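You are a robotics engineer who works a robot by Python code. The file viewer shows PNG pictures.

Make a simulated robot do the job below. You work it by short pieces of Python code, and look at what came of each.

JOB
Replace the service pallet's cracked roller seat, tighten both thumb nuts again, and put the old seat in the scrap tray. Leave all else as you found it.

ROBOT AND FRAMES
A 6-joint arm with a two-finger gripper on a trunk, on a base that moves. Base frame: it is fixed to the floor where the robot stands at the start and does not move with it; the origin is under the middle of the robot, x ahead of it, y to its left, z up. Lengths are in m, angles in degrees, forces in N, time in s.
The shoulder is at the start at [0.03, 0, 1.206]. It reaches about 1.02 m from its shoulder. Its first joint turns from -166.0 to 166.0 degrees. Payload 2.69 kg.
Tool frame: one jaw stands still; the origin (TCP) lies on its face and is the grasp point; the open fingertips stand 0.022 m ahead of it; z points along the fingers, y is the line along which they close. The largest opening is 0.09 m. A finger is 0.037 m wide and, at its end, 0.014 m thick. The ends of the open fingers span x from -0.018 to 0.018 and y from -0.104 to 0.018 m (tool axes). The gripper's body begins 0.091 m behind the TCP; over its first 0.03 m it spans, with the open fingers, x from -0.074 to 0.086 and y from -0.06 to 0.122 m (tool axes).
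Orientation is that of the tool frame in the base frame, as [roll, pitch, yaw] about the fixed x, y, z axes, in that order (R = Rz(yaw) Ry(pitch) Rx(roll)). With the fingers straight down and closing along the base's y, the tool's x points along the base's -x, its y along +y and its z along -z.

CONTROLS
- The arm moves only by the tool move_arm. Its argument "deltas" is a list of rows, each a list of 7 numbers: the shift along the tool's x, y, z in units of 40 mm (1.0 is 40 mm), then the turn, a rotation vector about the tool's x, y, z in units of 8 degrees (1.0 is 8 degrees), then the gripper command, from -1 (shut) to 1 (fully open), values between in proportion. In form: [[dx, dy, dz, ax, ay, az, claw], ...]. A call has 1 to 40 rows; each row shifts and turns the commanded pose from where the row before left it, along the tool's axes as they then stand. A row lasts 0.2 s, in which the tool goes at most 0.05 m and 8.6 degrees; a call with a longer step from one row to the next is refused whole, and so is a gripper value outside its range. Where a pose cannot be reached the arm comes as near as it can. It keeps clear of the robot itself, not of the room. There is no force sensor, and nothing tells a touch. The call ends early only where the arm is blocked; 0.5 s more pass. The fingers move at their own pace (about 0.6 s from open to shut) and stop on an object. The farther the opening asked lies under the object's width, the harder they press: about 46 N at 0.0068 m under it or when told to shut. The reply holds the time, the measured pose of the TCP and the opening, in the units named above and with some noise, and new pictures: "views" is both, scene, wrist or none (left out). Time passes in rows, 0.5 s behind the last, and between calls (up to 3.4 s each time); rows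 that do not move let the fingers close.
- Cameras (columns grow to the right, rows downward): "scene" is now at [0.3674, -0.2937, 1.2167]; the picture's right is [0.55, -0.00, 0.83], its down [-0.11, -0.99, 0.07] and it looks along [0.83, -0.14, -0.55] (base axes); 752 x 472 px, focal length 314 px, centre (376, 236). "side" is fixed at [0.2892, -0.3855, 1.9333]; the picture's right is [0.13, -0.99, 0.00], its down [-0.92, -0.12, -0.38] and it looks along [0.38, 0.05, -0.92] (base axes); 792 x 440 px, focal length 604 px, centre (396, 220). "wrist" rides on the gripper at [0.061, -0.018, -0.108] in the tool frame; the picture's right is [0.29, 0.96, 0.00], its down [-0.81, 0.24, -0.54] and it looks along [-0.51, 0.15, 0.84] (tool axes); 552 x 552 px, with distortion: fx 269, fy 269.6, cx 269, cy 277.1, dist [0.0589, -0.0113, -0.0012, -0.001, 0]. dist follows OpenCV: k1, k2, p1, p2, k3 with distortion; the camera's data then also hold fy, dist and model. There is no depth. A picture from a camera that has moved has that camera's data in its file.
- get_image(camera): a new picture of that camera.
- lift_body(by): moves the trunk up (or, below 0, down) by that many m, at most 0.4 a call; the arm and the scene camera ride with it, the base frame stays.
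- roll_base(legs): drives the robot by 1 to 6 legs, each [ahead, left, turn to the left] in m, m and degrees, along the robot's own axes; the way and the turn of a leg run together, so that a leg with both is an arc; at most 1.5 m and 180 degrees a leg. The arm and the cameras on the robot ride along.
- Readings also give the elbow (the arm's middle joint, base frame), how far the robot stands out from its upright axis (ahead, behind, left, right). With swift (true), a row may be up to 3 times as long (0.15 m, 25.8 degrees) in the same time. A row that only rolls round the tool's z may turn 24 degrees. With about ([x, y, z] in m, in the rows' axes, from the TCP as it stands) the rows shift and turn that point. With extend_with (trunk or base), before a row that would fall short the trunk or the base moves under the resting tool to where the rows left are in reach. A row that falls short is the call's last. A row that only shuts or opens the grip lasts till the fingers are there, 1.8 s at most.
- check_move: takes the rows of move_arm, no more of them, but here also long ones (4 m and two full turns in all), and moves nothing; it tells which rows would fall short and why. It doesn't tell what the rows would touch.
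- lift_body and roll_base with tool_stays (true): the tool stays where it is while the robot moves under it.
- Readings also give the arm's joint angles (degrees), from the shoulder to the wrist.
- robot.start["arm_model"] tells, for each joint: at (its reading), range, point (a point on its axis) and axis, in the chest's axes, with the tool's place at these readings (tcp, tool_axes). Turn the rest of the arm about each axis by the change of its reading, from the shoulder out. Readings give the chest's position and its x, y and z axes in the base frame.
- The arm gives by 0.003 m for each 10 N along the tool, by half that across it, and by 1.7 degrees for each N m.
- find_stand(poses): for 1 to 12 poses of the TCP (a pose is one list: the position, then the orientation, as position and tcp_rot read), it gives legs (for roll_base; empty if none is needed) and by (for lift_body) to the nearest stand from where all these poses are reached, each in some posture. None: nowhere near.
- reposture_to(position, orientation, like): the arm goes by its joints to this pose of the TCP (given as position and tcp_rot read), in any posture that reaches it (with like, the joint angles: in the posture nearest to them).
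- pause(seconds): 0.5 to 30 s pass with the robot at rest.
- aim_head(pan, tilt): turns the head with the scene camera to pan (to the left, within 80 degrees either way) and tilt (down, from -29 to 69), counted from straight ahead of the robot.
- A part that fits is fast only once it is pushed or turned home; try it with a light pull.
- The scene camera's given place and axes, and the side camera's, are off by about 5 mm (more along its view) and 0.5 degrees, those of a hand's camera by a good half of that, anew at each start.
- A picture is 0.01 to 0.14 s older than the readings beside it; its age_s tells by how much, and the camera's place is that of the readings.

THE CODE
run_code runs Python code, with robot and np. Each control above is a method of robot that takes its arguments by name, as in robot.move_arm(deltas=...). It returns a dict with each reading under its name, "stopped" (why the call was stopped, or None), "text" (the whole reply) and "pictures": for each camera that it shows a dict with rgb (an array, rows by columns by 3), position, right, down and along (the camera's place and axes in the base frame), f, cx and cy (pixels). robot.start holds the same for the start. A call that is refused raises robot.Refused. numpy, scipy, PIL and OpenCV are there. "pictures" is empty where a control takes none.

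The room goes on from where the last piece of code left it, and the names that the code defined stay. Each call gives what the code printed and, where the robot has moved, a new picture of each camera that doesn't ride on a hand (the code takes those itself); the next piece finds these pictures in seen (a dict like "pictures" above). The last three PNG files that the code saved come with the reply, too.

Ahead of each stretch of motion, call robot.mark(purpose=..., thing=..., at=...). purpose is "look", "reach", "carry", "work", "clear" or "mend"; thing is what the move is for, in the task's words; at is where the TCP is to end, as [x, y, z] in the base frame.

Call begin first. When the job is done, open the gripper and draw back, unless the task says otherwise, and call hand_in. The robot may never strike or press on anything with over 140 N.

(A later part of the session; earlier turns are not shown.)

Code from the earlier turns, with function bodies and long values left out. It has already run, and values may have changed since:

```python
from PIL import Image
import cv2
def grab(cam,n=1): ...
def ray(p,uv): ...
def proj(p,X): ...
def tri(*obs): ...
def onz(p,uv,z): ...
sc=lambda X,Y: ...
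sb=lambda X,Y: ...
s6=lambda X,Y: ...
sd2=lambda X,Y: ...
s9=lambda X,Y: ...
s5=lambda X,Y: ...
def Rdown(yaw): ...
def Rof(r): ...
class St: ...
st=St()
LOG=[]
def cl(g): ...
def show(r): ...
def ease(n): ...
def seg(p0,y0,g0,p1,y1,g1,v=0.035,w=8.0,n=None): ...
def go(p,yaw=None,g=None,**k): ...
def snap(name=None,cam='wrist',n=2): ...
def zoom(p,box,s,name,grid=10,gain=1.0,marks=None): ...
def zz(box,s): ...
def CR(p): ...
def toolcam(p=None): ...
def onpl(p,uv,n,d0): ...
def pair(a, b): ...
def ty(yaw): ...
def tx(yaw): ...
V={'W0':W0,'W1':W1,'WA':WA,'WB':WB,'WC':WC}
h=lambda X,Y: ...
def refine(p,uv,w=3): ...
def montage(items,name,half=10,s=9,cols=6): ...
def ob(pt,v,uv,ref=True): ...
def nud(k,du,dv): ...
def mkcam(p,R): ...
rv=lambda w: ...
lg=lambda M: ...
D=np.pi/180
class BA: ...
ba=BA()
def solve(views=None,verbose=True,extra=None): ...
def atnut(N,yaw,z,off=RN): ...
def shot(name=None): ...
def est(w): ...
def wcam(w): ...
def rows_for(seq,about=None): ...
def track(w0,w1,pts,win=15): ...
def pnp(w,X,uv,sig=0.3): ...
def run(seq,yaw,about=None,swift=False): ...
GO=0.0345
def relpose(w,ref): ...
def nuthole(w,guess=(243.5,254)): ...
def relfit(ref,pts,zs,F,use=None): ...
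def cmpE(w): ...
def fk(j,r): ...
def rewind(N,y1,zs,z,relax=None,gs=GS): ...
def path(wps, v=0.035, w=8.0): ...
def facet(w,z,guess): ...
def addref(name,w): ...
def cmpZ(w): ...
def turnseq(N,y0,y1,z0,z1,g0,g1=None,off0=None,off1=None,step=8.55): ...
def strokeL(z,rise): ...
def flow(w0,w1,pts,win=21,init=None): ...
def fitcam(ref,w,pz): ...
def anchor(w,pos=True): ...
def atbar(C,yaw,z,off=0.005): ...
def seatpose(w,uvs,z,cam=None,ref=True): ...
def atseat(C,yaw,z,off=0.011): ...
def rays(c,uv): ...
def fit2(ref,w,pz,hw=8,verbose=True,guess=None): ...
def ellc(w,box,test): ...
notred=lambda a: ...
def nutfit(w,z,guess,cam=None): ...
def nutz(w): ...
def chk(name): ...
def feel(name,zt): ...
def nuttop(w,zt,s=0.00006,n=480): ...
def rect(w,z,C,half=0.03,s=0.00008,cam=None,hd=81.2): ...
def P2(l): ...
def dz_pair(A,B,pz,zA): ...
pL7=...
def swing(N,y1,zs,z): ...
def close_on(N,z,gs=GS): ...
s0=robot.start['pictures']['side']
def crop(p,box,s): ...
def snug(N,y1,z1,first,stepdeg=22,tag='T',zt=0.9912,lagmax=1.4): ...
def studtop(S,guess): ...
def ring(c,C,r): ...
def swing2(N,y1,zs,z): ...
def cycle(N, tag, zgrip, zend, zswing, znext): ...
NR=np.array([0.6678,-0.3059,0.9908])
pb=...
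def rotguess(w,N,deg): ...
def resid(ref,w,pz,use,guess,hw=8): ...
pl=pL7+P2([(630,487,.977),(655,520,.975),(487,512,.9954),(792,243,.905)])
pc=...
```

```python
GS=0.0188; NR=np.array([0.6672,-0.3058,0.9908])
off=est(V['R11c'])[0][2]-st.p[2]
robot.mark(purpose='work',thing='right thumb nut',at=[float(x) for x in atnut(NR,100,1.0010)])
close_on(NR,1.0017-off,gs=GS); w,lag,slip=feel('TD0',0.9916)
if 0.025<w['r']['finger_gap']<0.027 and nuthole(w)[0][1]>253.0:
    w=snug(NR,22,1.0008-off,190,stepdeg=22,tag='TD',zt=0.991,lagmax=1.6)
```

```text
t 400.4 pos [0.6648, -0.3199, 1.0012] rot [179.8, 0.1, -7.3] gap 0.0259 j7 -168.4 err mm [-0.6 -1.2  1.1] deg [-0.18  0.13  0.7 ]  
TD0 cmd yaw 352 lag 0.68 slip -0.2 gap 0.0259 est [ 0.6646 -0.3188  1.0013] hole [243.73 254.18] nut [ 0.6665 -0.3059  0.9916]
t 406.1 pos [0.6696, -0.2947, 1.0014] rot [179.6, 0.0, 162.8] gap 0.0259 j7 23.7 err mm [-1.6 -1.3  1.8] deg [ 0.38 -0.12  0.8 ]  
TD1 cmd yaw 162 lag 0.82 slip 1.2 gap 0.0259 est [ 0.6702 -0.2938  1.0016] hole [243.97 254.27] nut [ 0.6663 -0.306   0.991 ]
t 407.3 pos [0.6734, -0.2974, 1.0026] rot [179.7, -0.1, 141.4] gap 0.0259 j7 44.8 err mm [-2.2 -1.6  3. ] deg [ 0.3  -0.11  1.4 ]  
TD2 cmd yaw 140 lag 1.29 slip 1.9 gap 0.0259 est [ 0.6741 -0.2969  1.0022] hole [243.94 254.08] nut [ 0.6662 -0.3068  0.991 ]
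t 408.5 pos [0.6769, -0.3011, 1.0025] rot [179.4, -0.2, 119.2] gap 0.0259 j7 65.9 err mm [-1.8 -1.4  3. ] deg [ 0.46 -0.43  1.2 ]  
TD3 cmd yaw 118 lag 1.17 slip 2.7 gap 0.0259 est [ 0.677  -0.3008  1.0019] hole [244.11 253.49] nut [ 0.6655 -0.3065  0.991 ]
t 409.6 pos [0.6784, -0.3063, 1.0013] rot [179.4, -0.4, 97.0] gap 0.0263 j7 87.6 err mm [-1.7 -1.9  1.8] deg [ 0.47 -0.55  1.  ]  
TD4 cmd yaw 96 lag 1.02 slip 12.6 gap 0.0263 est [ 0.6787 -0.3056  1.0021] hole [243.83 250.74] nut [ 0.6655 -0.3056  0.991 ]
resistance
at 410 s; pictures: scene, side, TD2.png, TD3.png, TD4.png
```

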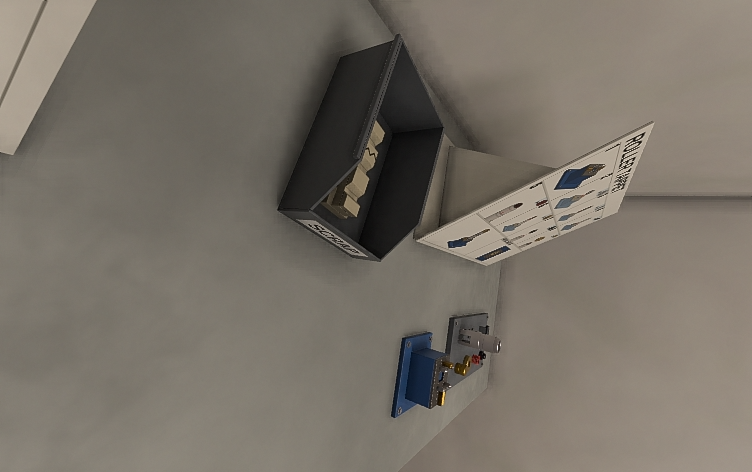

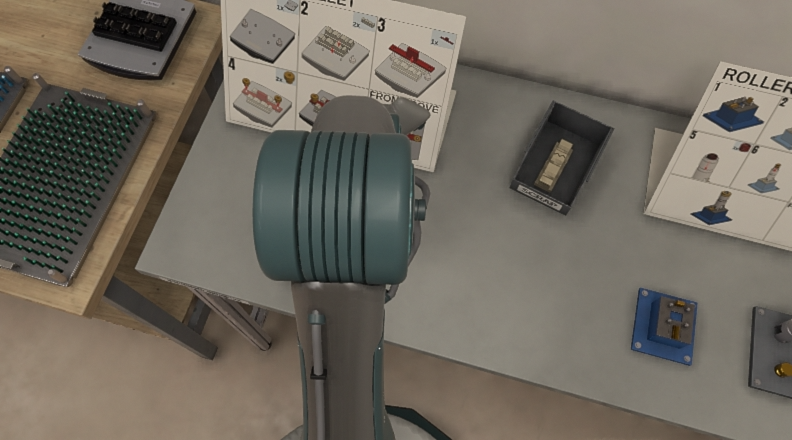

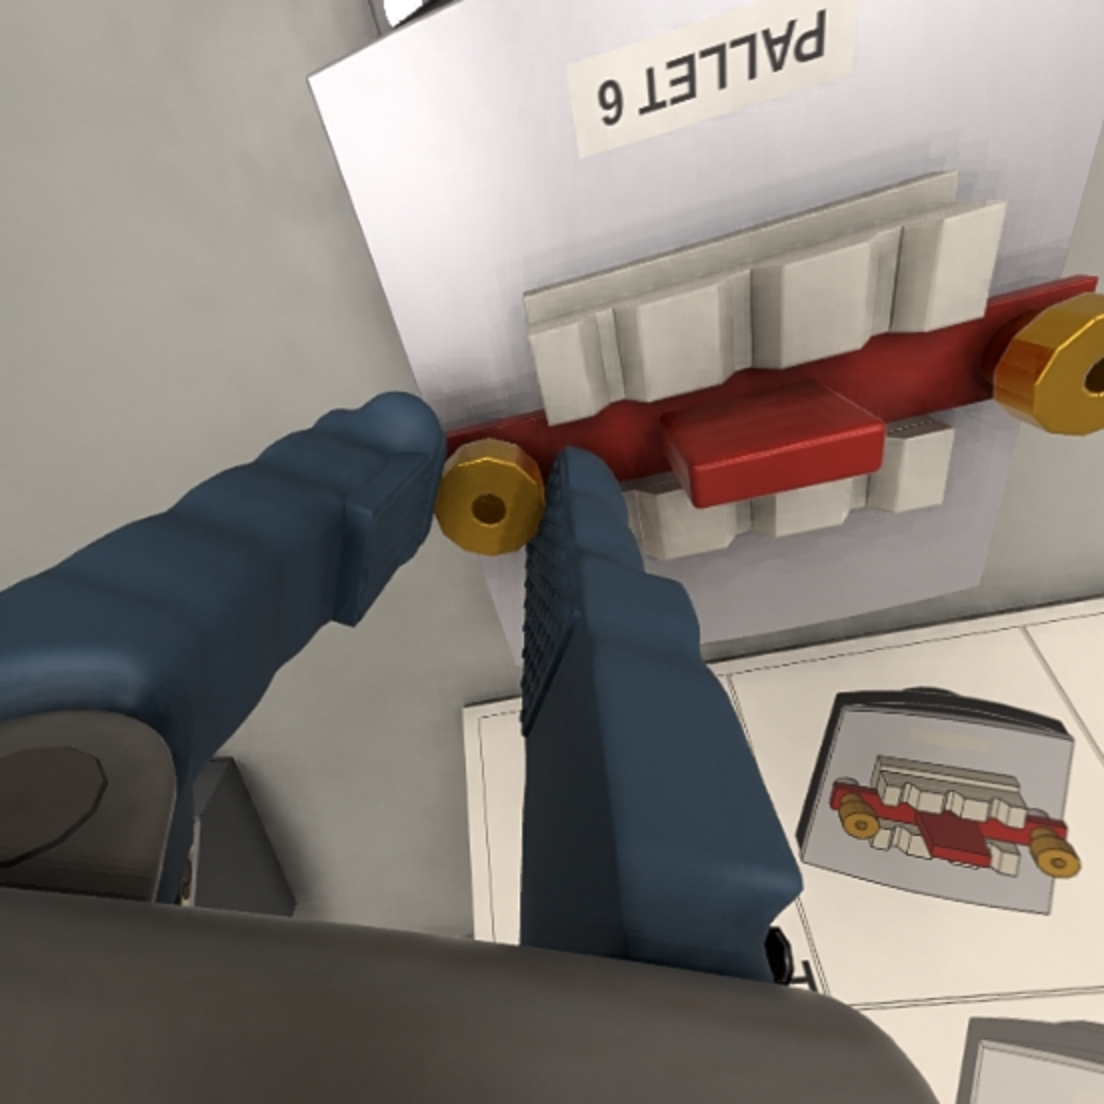

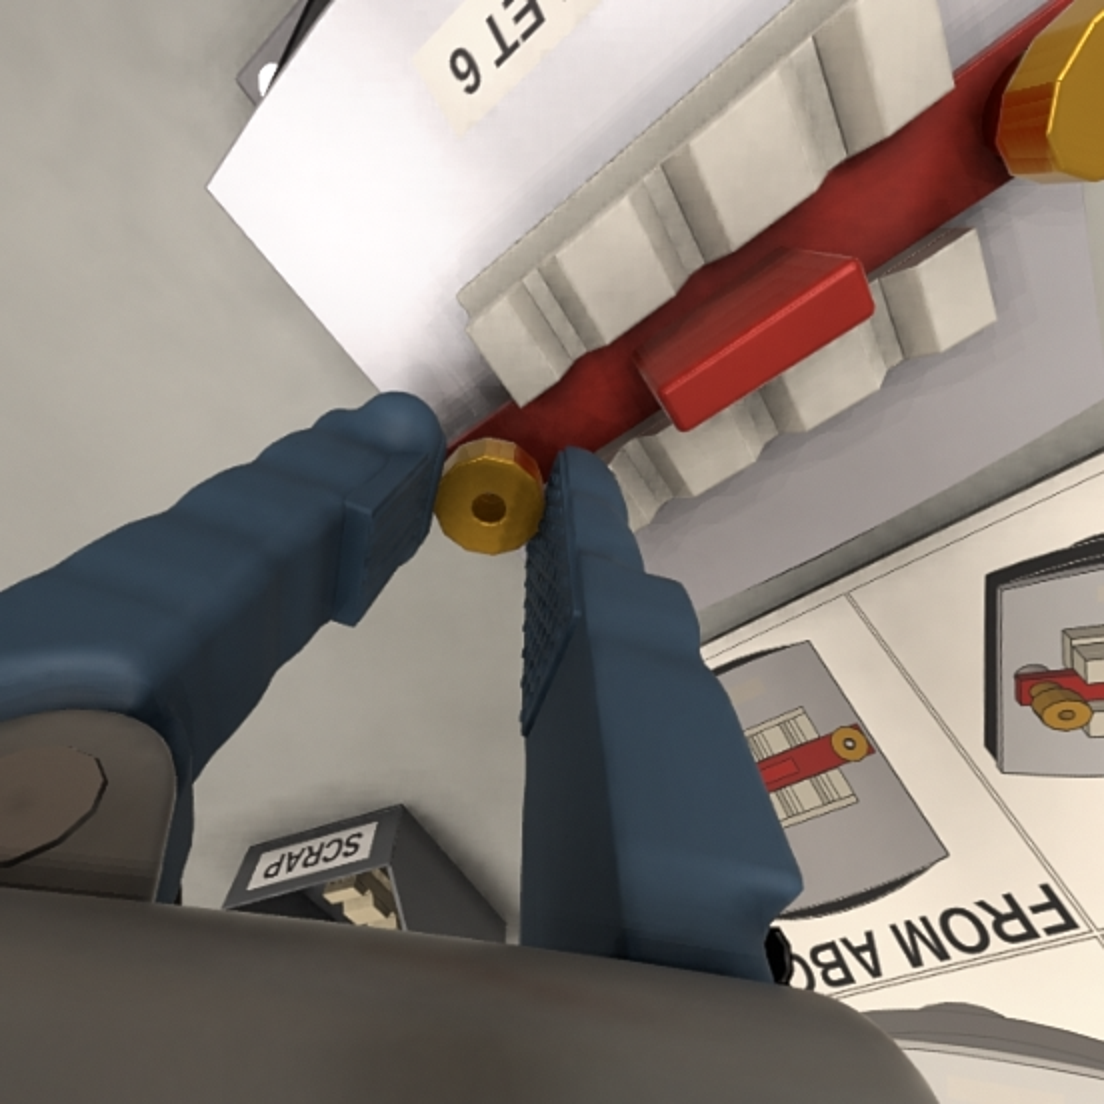

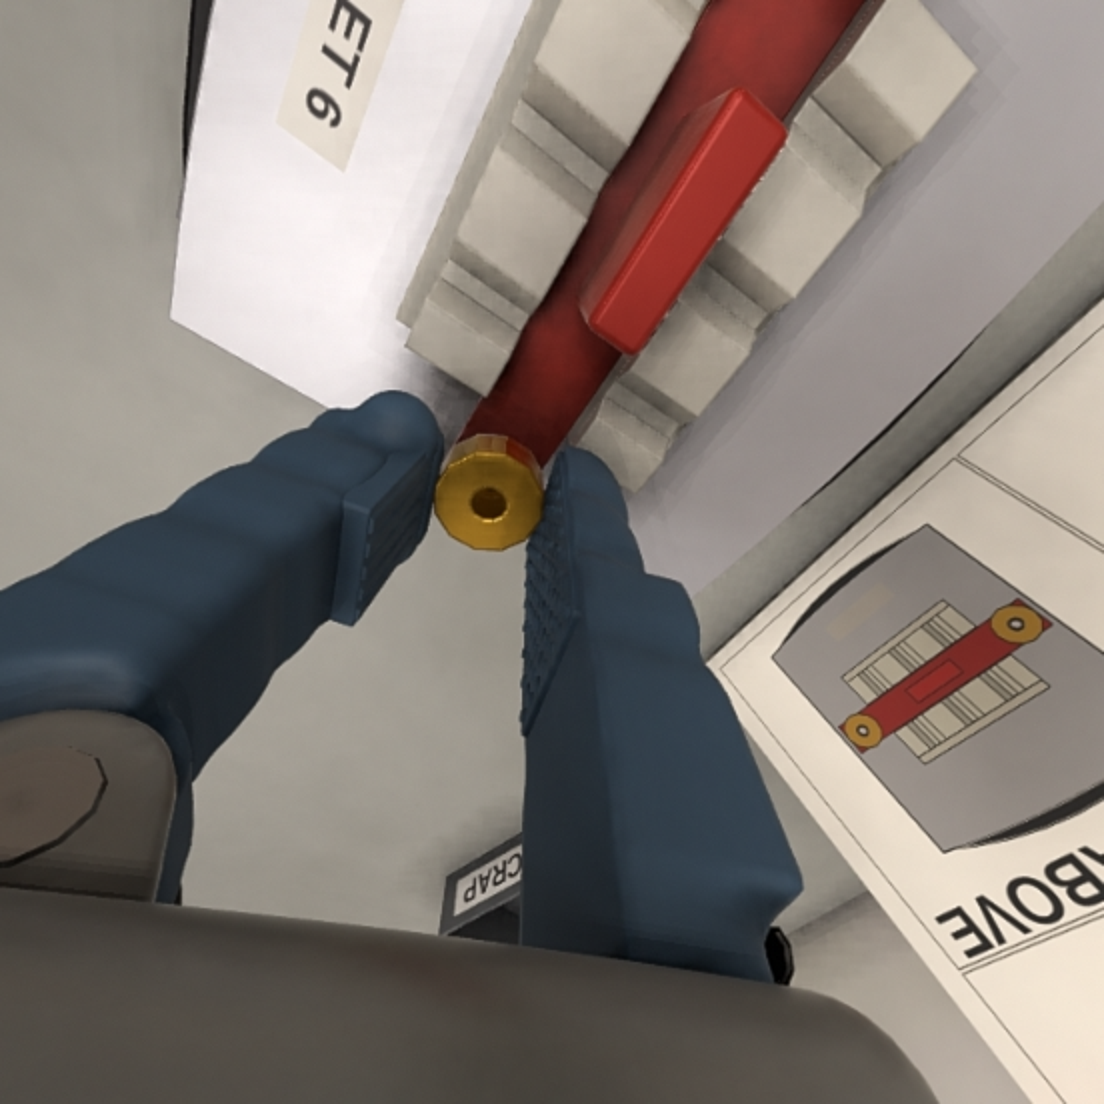

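```python
for n in ('WA','WB','WC','WD','WE'):
    r=V[n]['r']; print(n,r['time_s'],r['position'],r['tcp_rot'],r['finger_gap'])
for i in range(0,10): print(i,LOG[i][3]['time_s'])
Image.fromarray(np.hstack([V[n]['rgb'] for n in ('WB','WC','WD')])).save('z.png')
```

```text
WA 6.6 [0.6134, -0.4606, 1.085] [179.8, 0.1, 124.7] 0.07
WB 8.9 [0.6638, -0.3326, 1.0621] [-179.9, 0.2, 70.1] 0.0422
WC 10.9 [0.67, -0.3218, 1.0327] [-180.0, -0.1, 21.8] 0.0369
WD 13.1 [0.6706, -0.3181, 1.0022] [179.7, 0.1, 22.0] 0.0264
WE 21.4 [0.6633, -0.3188, 1.0041] [179.6, 0.3, -7.8] 0.0264
0 6.6
1 8.9
2 10.9
3 13.1
4 21.4
5 21.9
6 27.9
7 29.8
8 37.9
9 38.3
at 410 s; pictures: z.png
```

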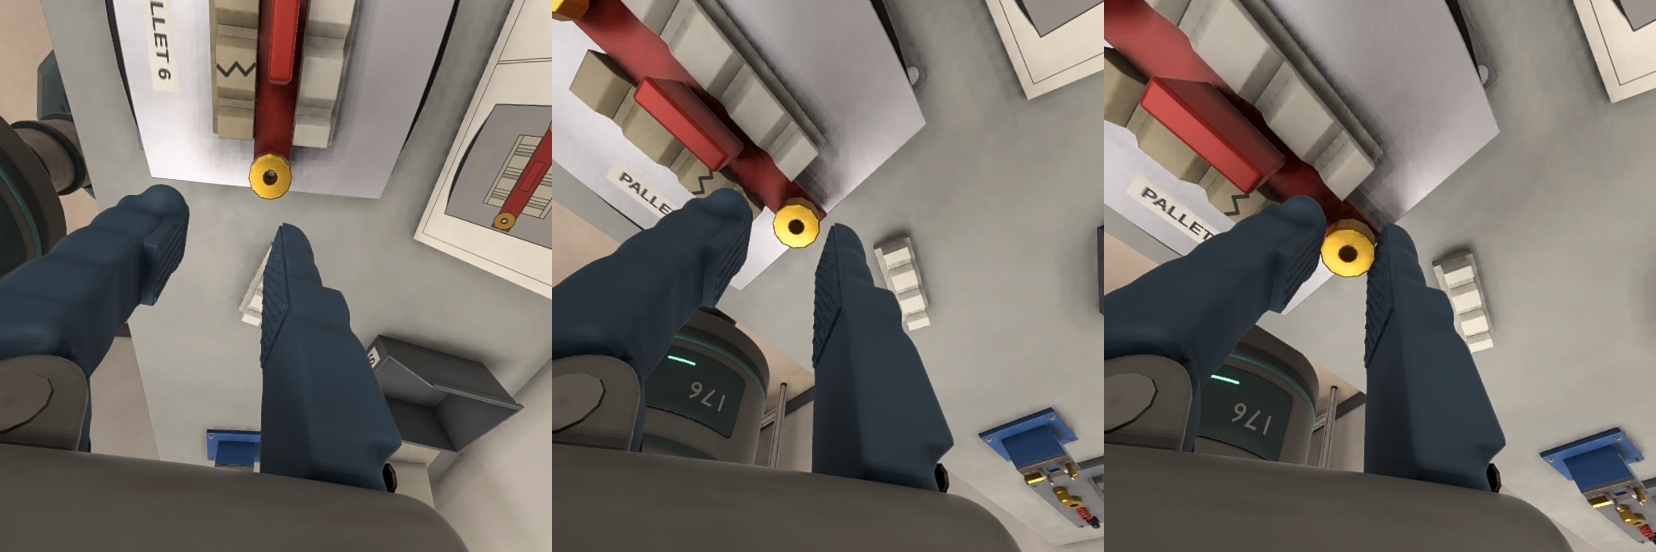

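```python
zoom(V['WD'],(0,60,420,340),3,'z.png',grid=20)
def nutdz(A,B,pz,zA,deg=0):
    addref(A,V[A]); p,R=fit2(A,V[B],pz,guess=rotguess(V[B],NR,deg))
    c=mkcam(p+R@ba.tt,R@ba.Rt); XA=nutfit(V[A],zA,nuthole(V[A])[0])[0]; XB=nutfit(V[B],zA,nuthole(V[B])[0],cam=c)[0]
    d=XB-c['position']; t=((XA-c['position'])[:2]@d[:2])/(d[:2]@d[:2]); Y=c['position']+t*d
    print('  ',A,B,'dz',round((Y[2]-zA)*1000,2),'side',((Y-XA)[:2]*1000).round(2))
pp_=[pb[i] for i in (0,2,3,4,5)]+P2([(120,415,.9505),(175,455,.9505),(600,432,.9505)])[:2]+P2([(362,628,.9505)])
for B,deg in (('R6',0),('R8',0),('R11b',0.9),('WD',0.5),('WD',1.0)): nutdz('R10b',B,pp_,0.9924,deg)
print('with bar and far seat too')
pq=[pb[i] for i in (0,1,2,3,4,5,6,7,8,9,10,11,13,15,16)]
for B,deg in (('R6',0),('R8',0),('R11b',0.9),('WD',0.7)): nutdz('R10b',B,pq,0.9924,deg)
```

```text
n 8 of 8 d mm [-0.07 -0.35  1.18] deg [ 0.44  0.14 -0.15] med res 0.1 max 1.33
   R10b R6 dz 2.23 side [ 0.1 -0.2]
n 8 of 8 d mm [-0.26 -0.25 -0.16] deg [ 0.14  0.09 -0.1 ] med res 0.08 max 0.83
   R10b R8 dz 1.1 side [ 0.04 -0.08]
n 6 of 8 d mm [1.54 1.41 0.41] deg [-0.71  0.25  0.65] med res 0.13 max 0.82
   R10b R11b dz -0.96 side [-0.27  0.47]
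n 8 of 8 d mm [ 0.33 -0.25  0.61] deg [-0.11  0.21  0.29] med res 0.09 max 1.25
   R10b WD dz -1.55 side [ 0.07 -0.13]
n 8 of 8 d mm [ 0.29 -0.24  0.64] deg [-0.13  0.22  0.27] med res 0.09 max 1.27
   R10b WD dz -1.49 side [ 0.06 -0.11]
with bar and far seat too
n 15 of 15 d mm [-0.11 -0.08  1.38] deg [ 0.24  0.15 -0.14] med res 0.06 max 1.39
   R10b R6 dz 2.26 side [-0.  0.]
n 15 of 15 d mm [-0.28 -0.11 -0.02] deg [ 0.03  0.07 -0.09] med res 0.06 max 0.78
   R10b R8 dz 1.13 side [-0.01  0.02]
n 15 of 15 d mm [0.73 0.78 0.02] deg [-0.32 -0.07  0.38] med res 0.19 max 1.98
   R10b R11b dz 0.25 side [-0.21  0.37]
n 14 of 15 d mm [-0.48 -0.72  0.09] deg [ 0.3  -0.23  0.13] med res 0.22 max 1.29
   R10b WD dz -0.54 side [ 0.07 -0.13]
at 410 s; pictures: z.png
```

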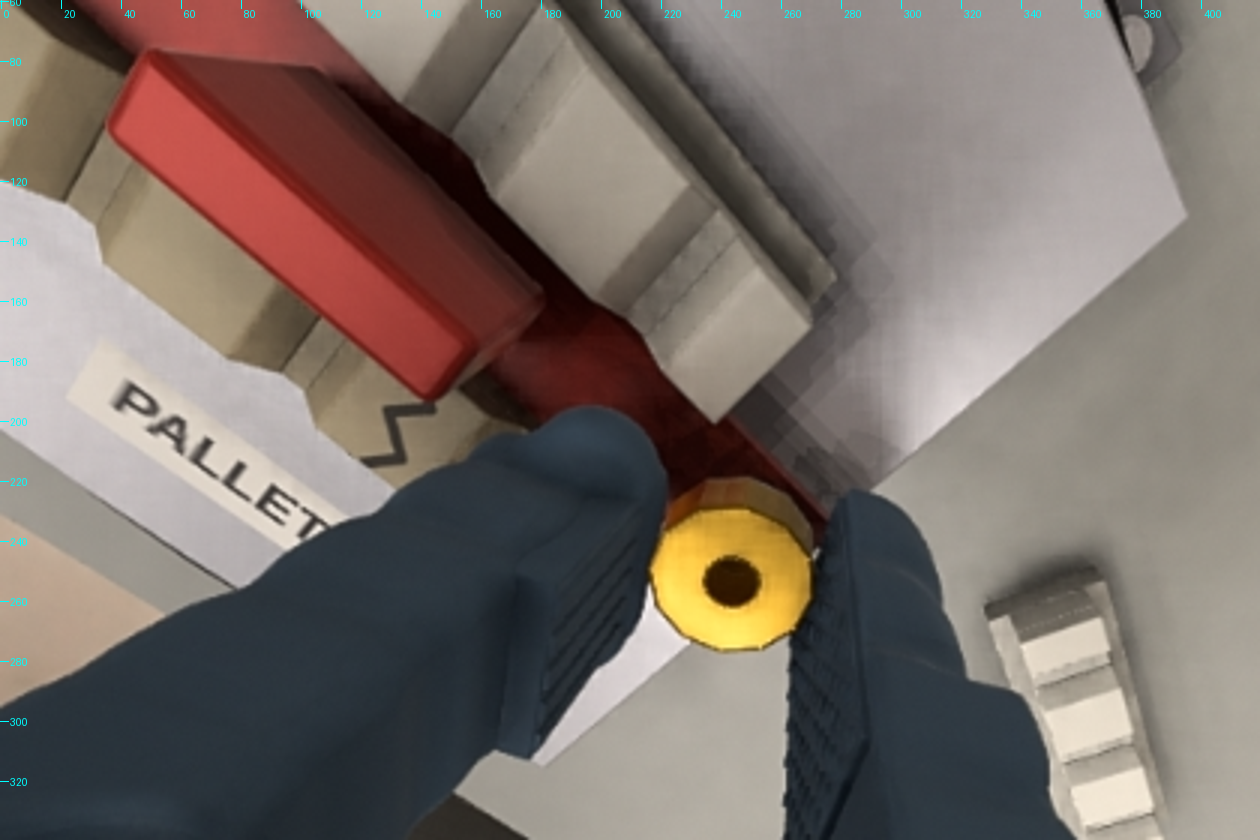

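```python
w=V['TD4']; anchor(w); y0=st.yaw
NRf=np.array([0.6658,-0.3058,0.9908]); end=np.array([0.615,-0.46,1.085])
robot.mark(purpose='clear',thing='right thumb nut',at=[float(x) for x in end])
p0=st.p+[0,0,0.0]; a=st.p+0.003*ty(y0)+[0,0,0.003]
s=[(p0,st.R,GO),(a,st.R,GO),(a+[0,0,0.012],st.R,GO)]
sv=(st.p.copy(),st.yaw,st.g); st.p,st.g=a+[0,0,0.012],GO
s+=path([(a+[0,-0.004,0.045],y0+2,0.045,0.025),((0.66,-0.36,1.075),108,0.07),(end,125,0.088)],v=0.04,w=8)
st.p,st.yaw,st.g=sv
run(s,125)
w=shot('F1.png'); V['F1']=w
sd=grab('side',4); box=(265,155,410,310)
Image.fromarray(np.hstack([crop(s0,box,6),crop(sd,box,6)])).save('z.png')
Image.fromarray(np.hstack([crop(V['WA'],(0,0,552,552),2),crop(w,(0,0,552,552),2)])).save('y.png')
```

```text
t 413.2 pos [0.6134, -0.4593, 1.0849] rot [179.8, 0.0, 124.4] gap 0.0859 j7 39.9 err mm [-1.6  0.7 -0.1] deg [ 0.11 -0.16 -0.6 ]
at 413 s; pictures: scene, side, F1.png, z.png
```

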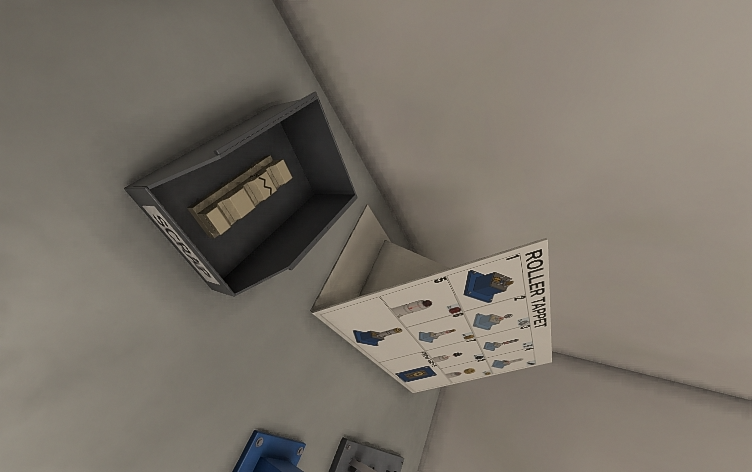

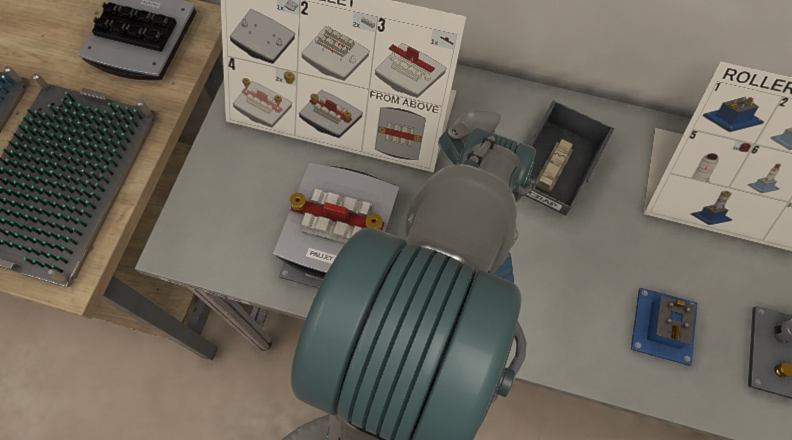

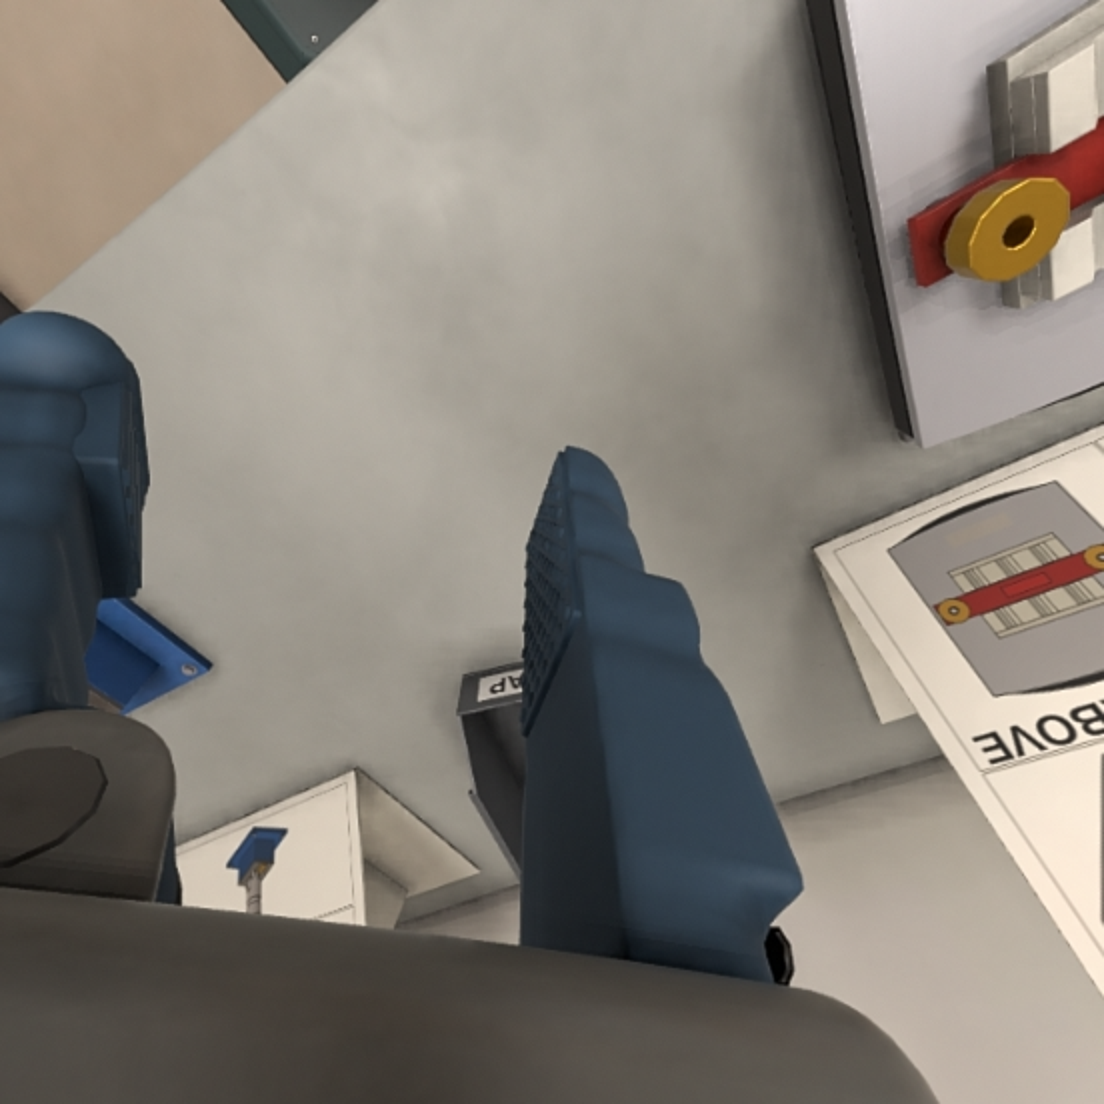

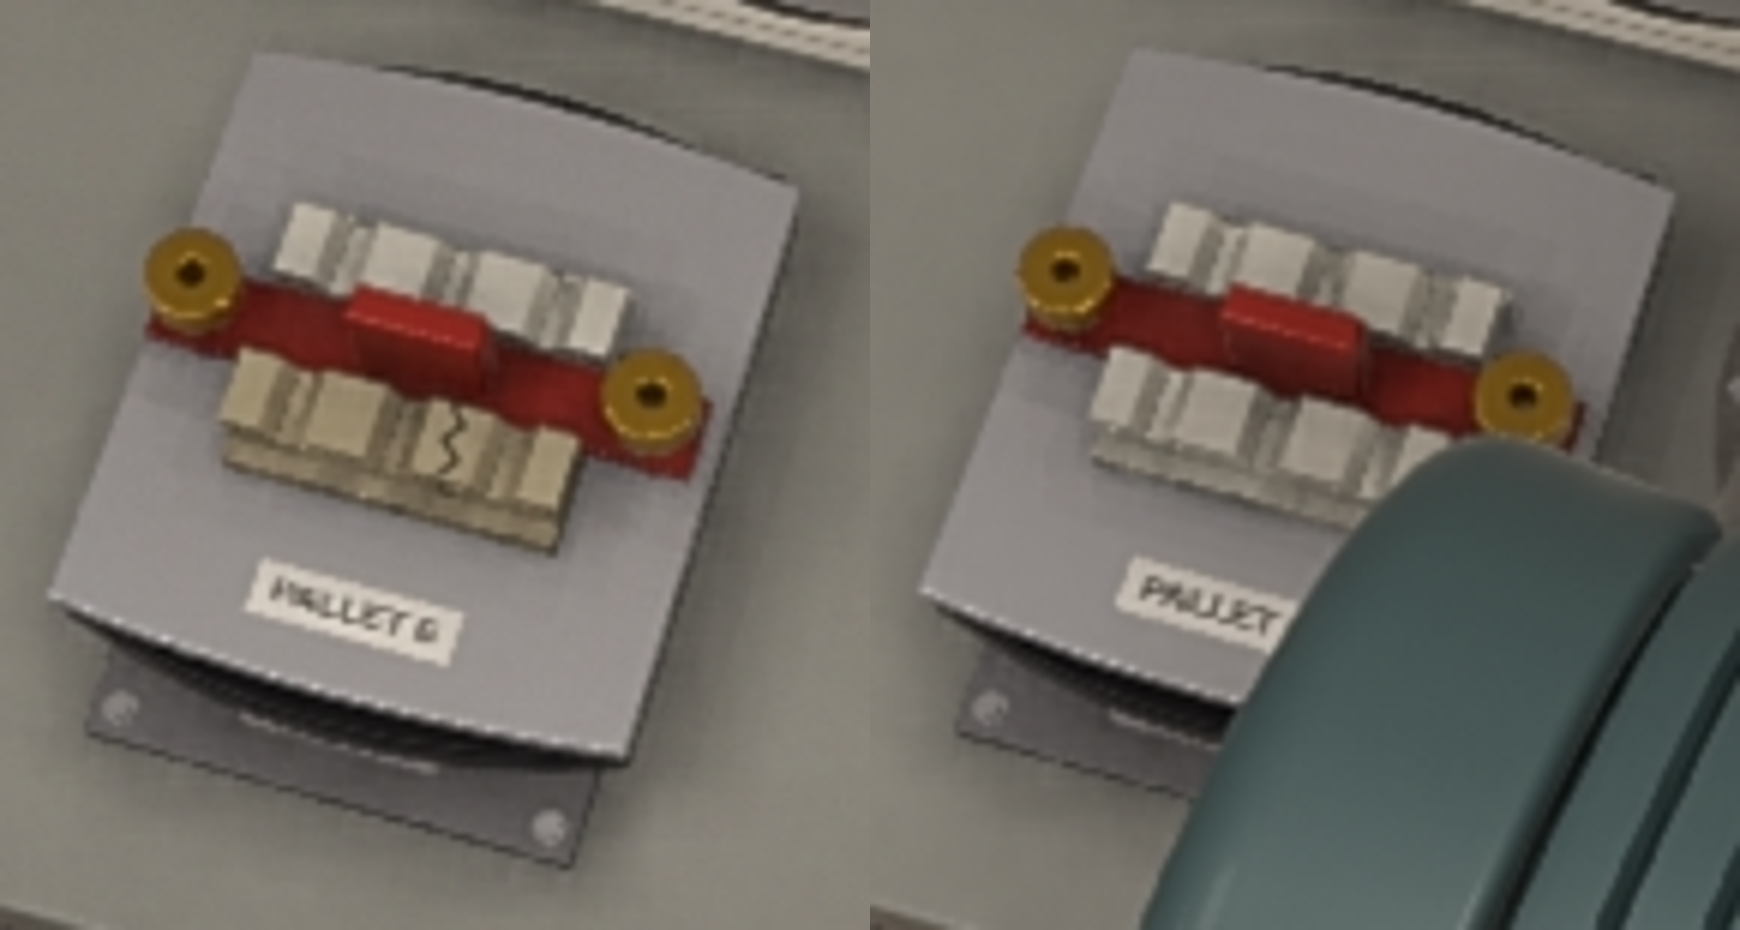

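```python
box=(400,0,552,240)
Image.fromarray(np.hstack([crop(V['WA'],box,5),crop(V['F1'],box,5)])).save('z.png')
a=s0['rgb'].astype(float); b=sd['rgb'].astype(float); b*=np.median(a)/np.median(b)
d=np.clip(np.abs(cv2.GaussianBlur(a-b,(0,0),1)).max(2)*4,0,255).astype(np.uint8)
Image.fromarray(np.vstack([s0['rgb'],sd['rgb'].astype(np.uint8),np.dstack([d]*3)])).save('y.png')
print(st.last['finger_gap'],st.last['position'])
```

```text
0.0859 [0.6134, -0.4593, 1.0849]
at 413 s; pictures: z.png, y.png
```

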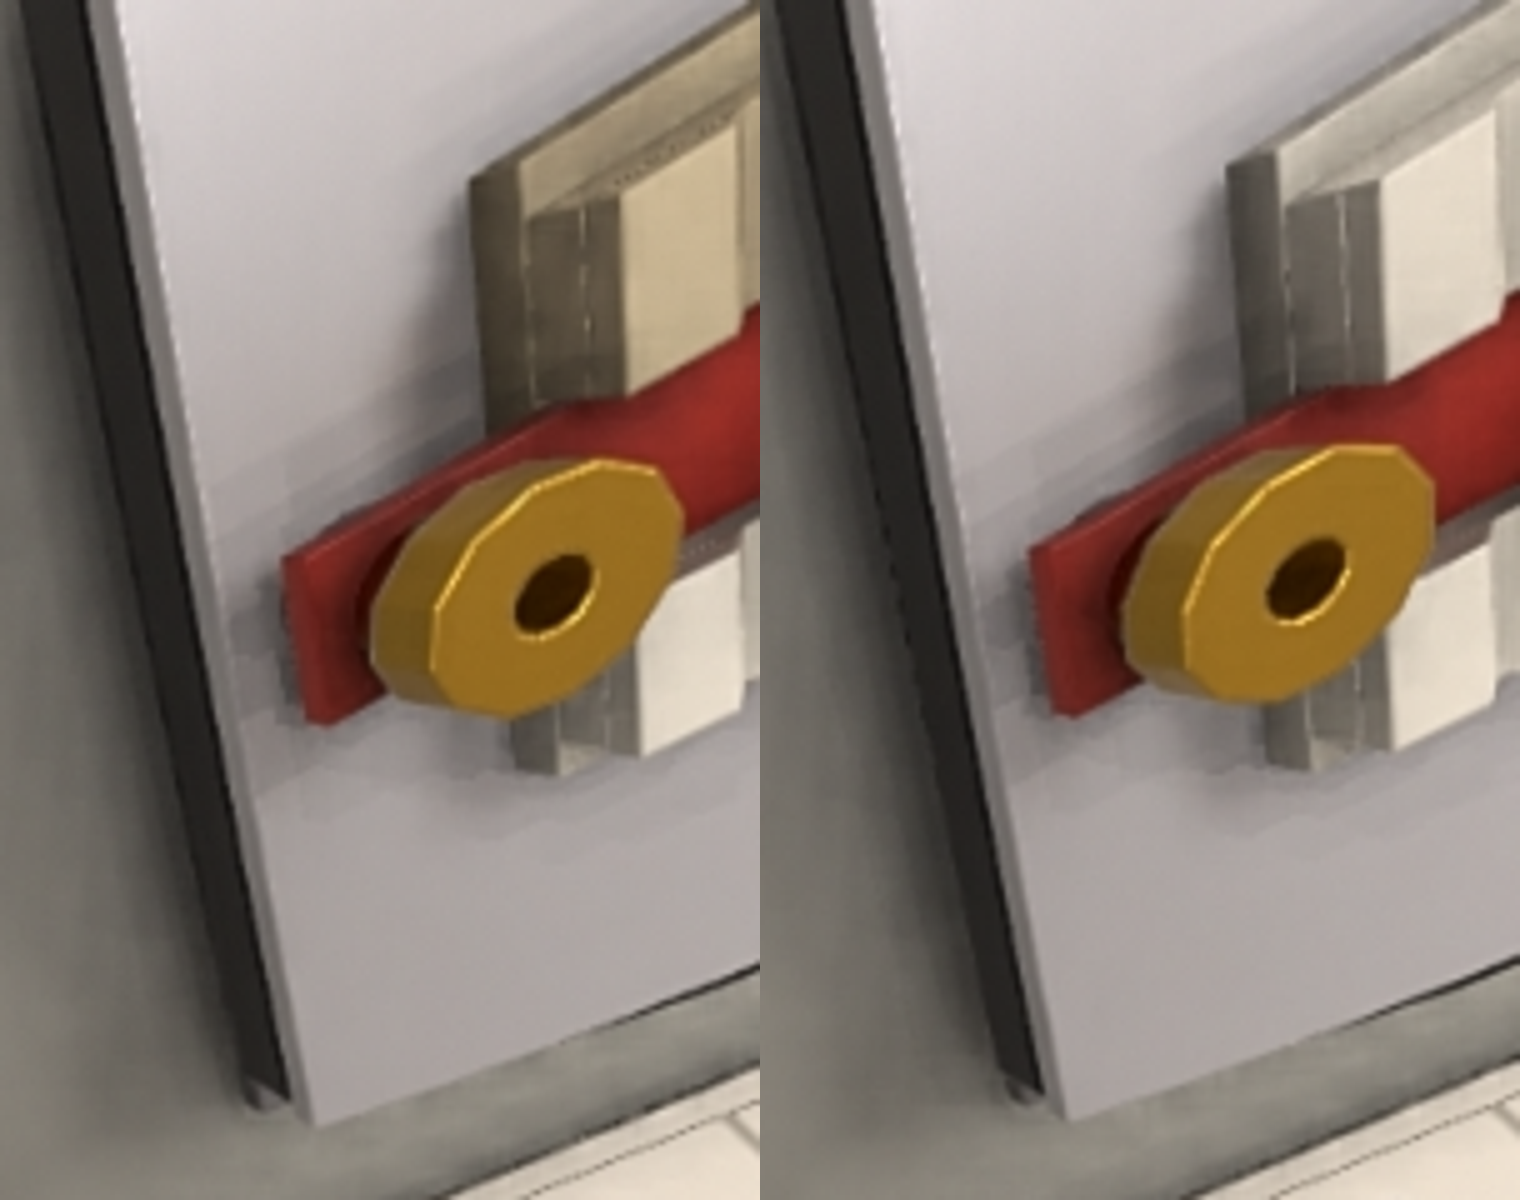

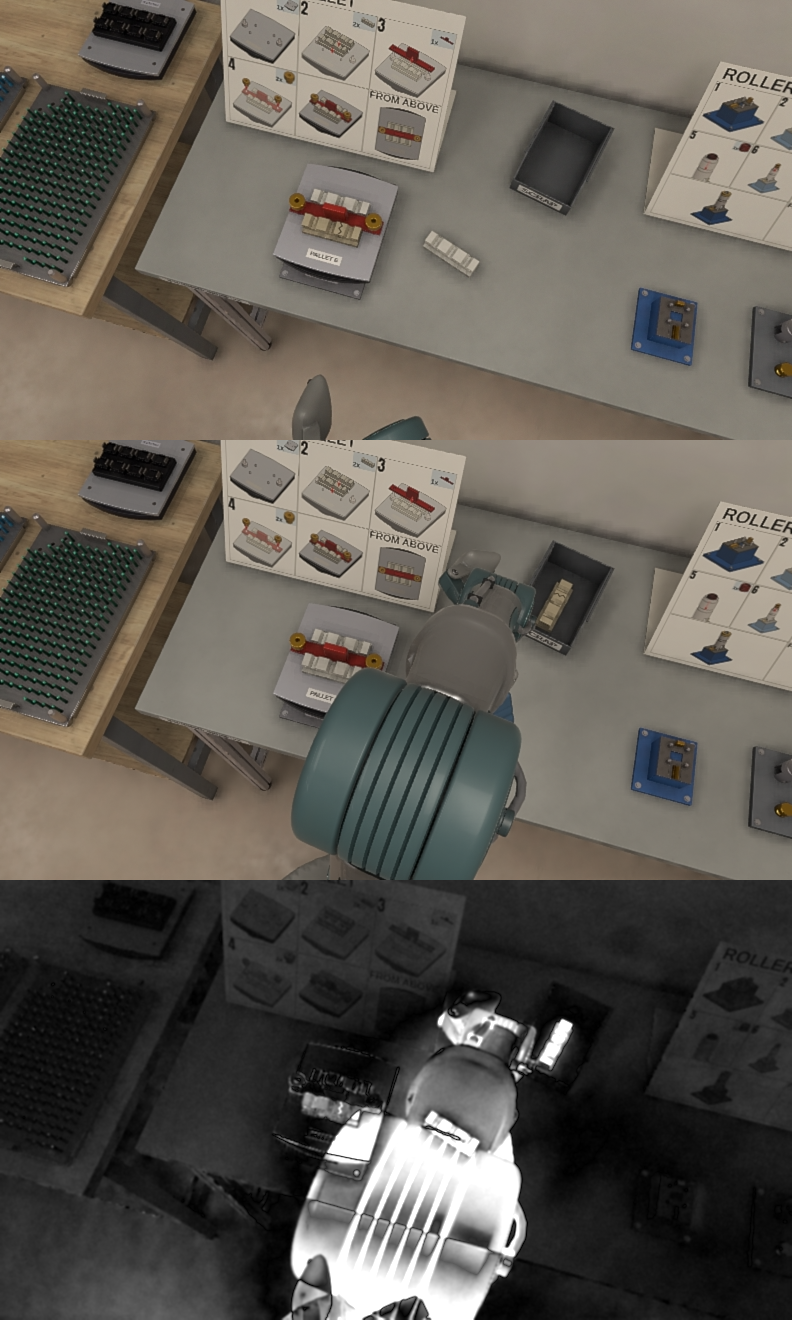

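Request:
hand_in()

```text
Handed in.
```

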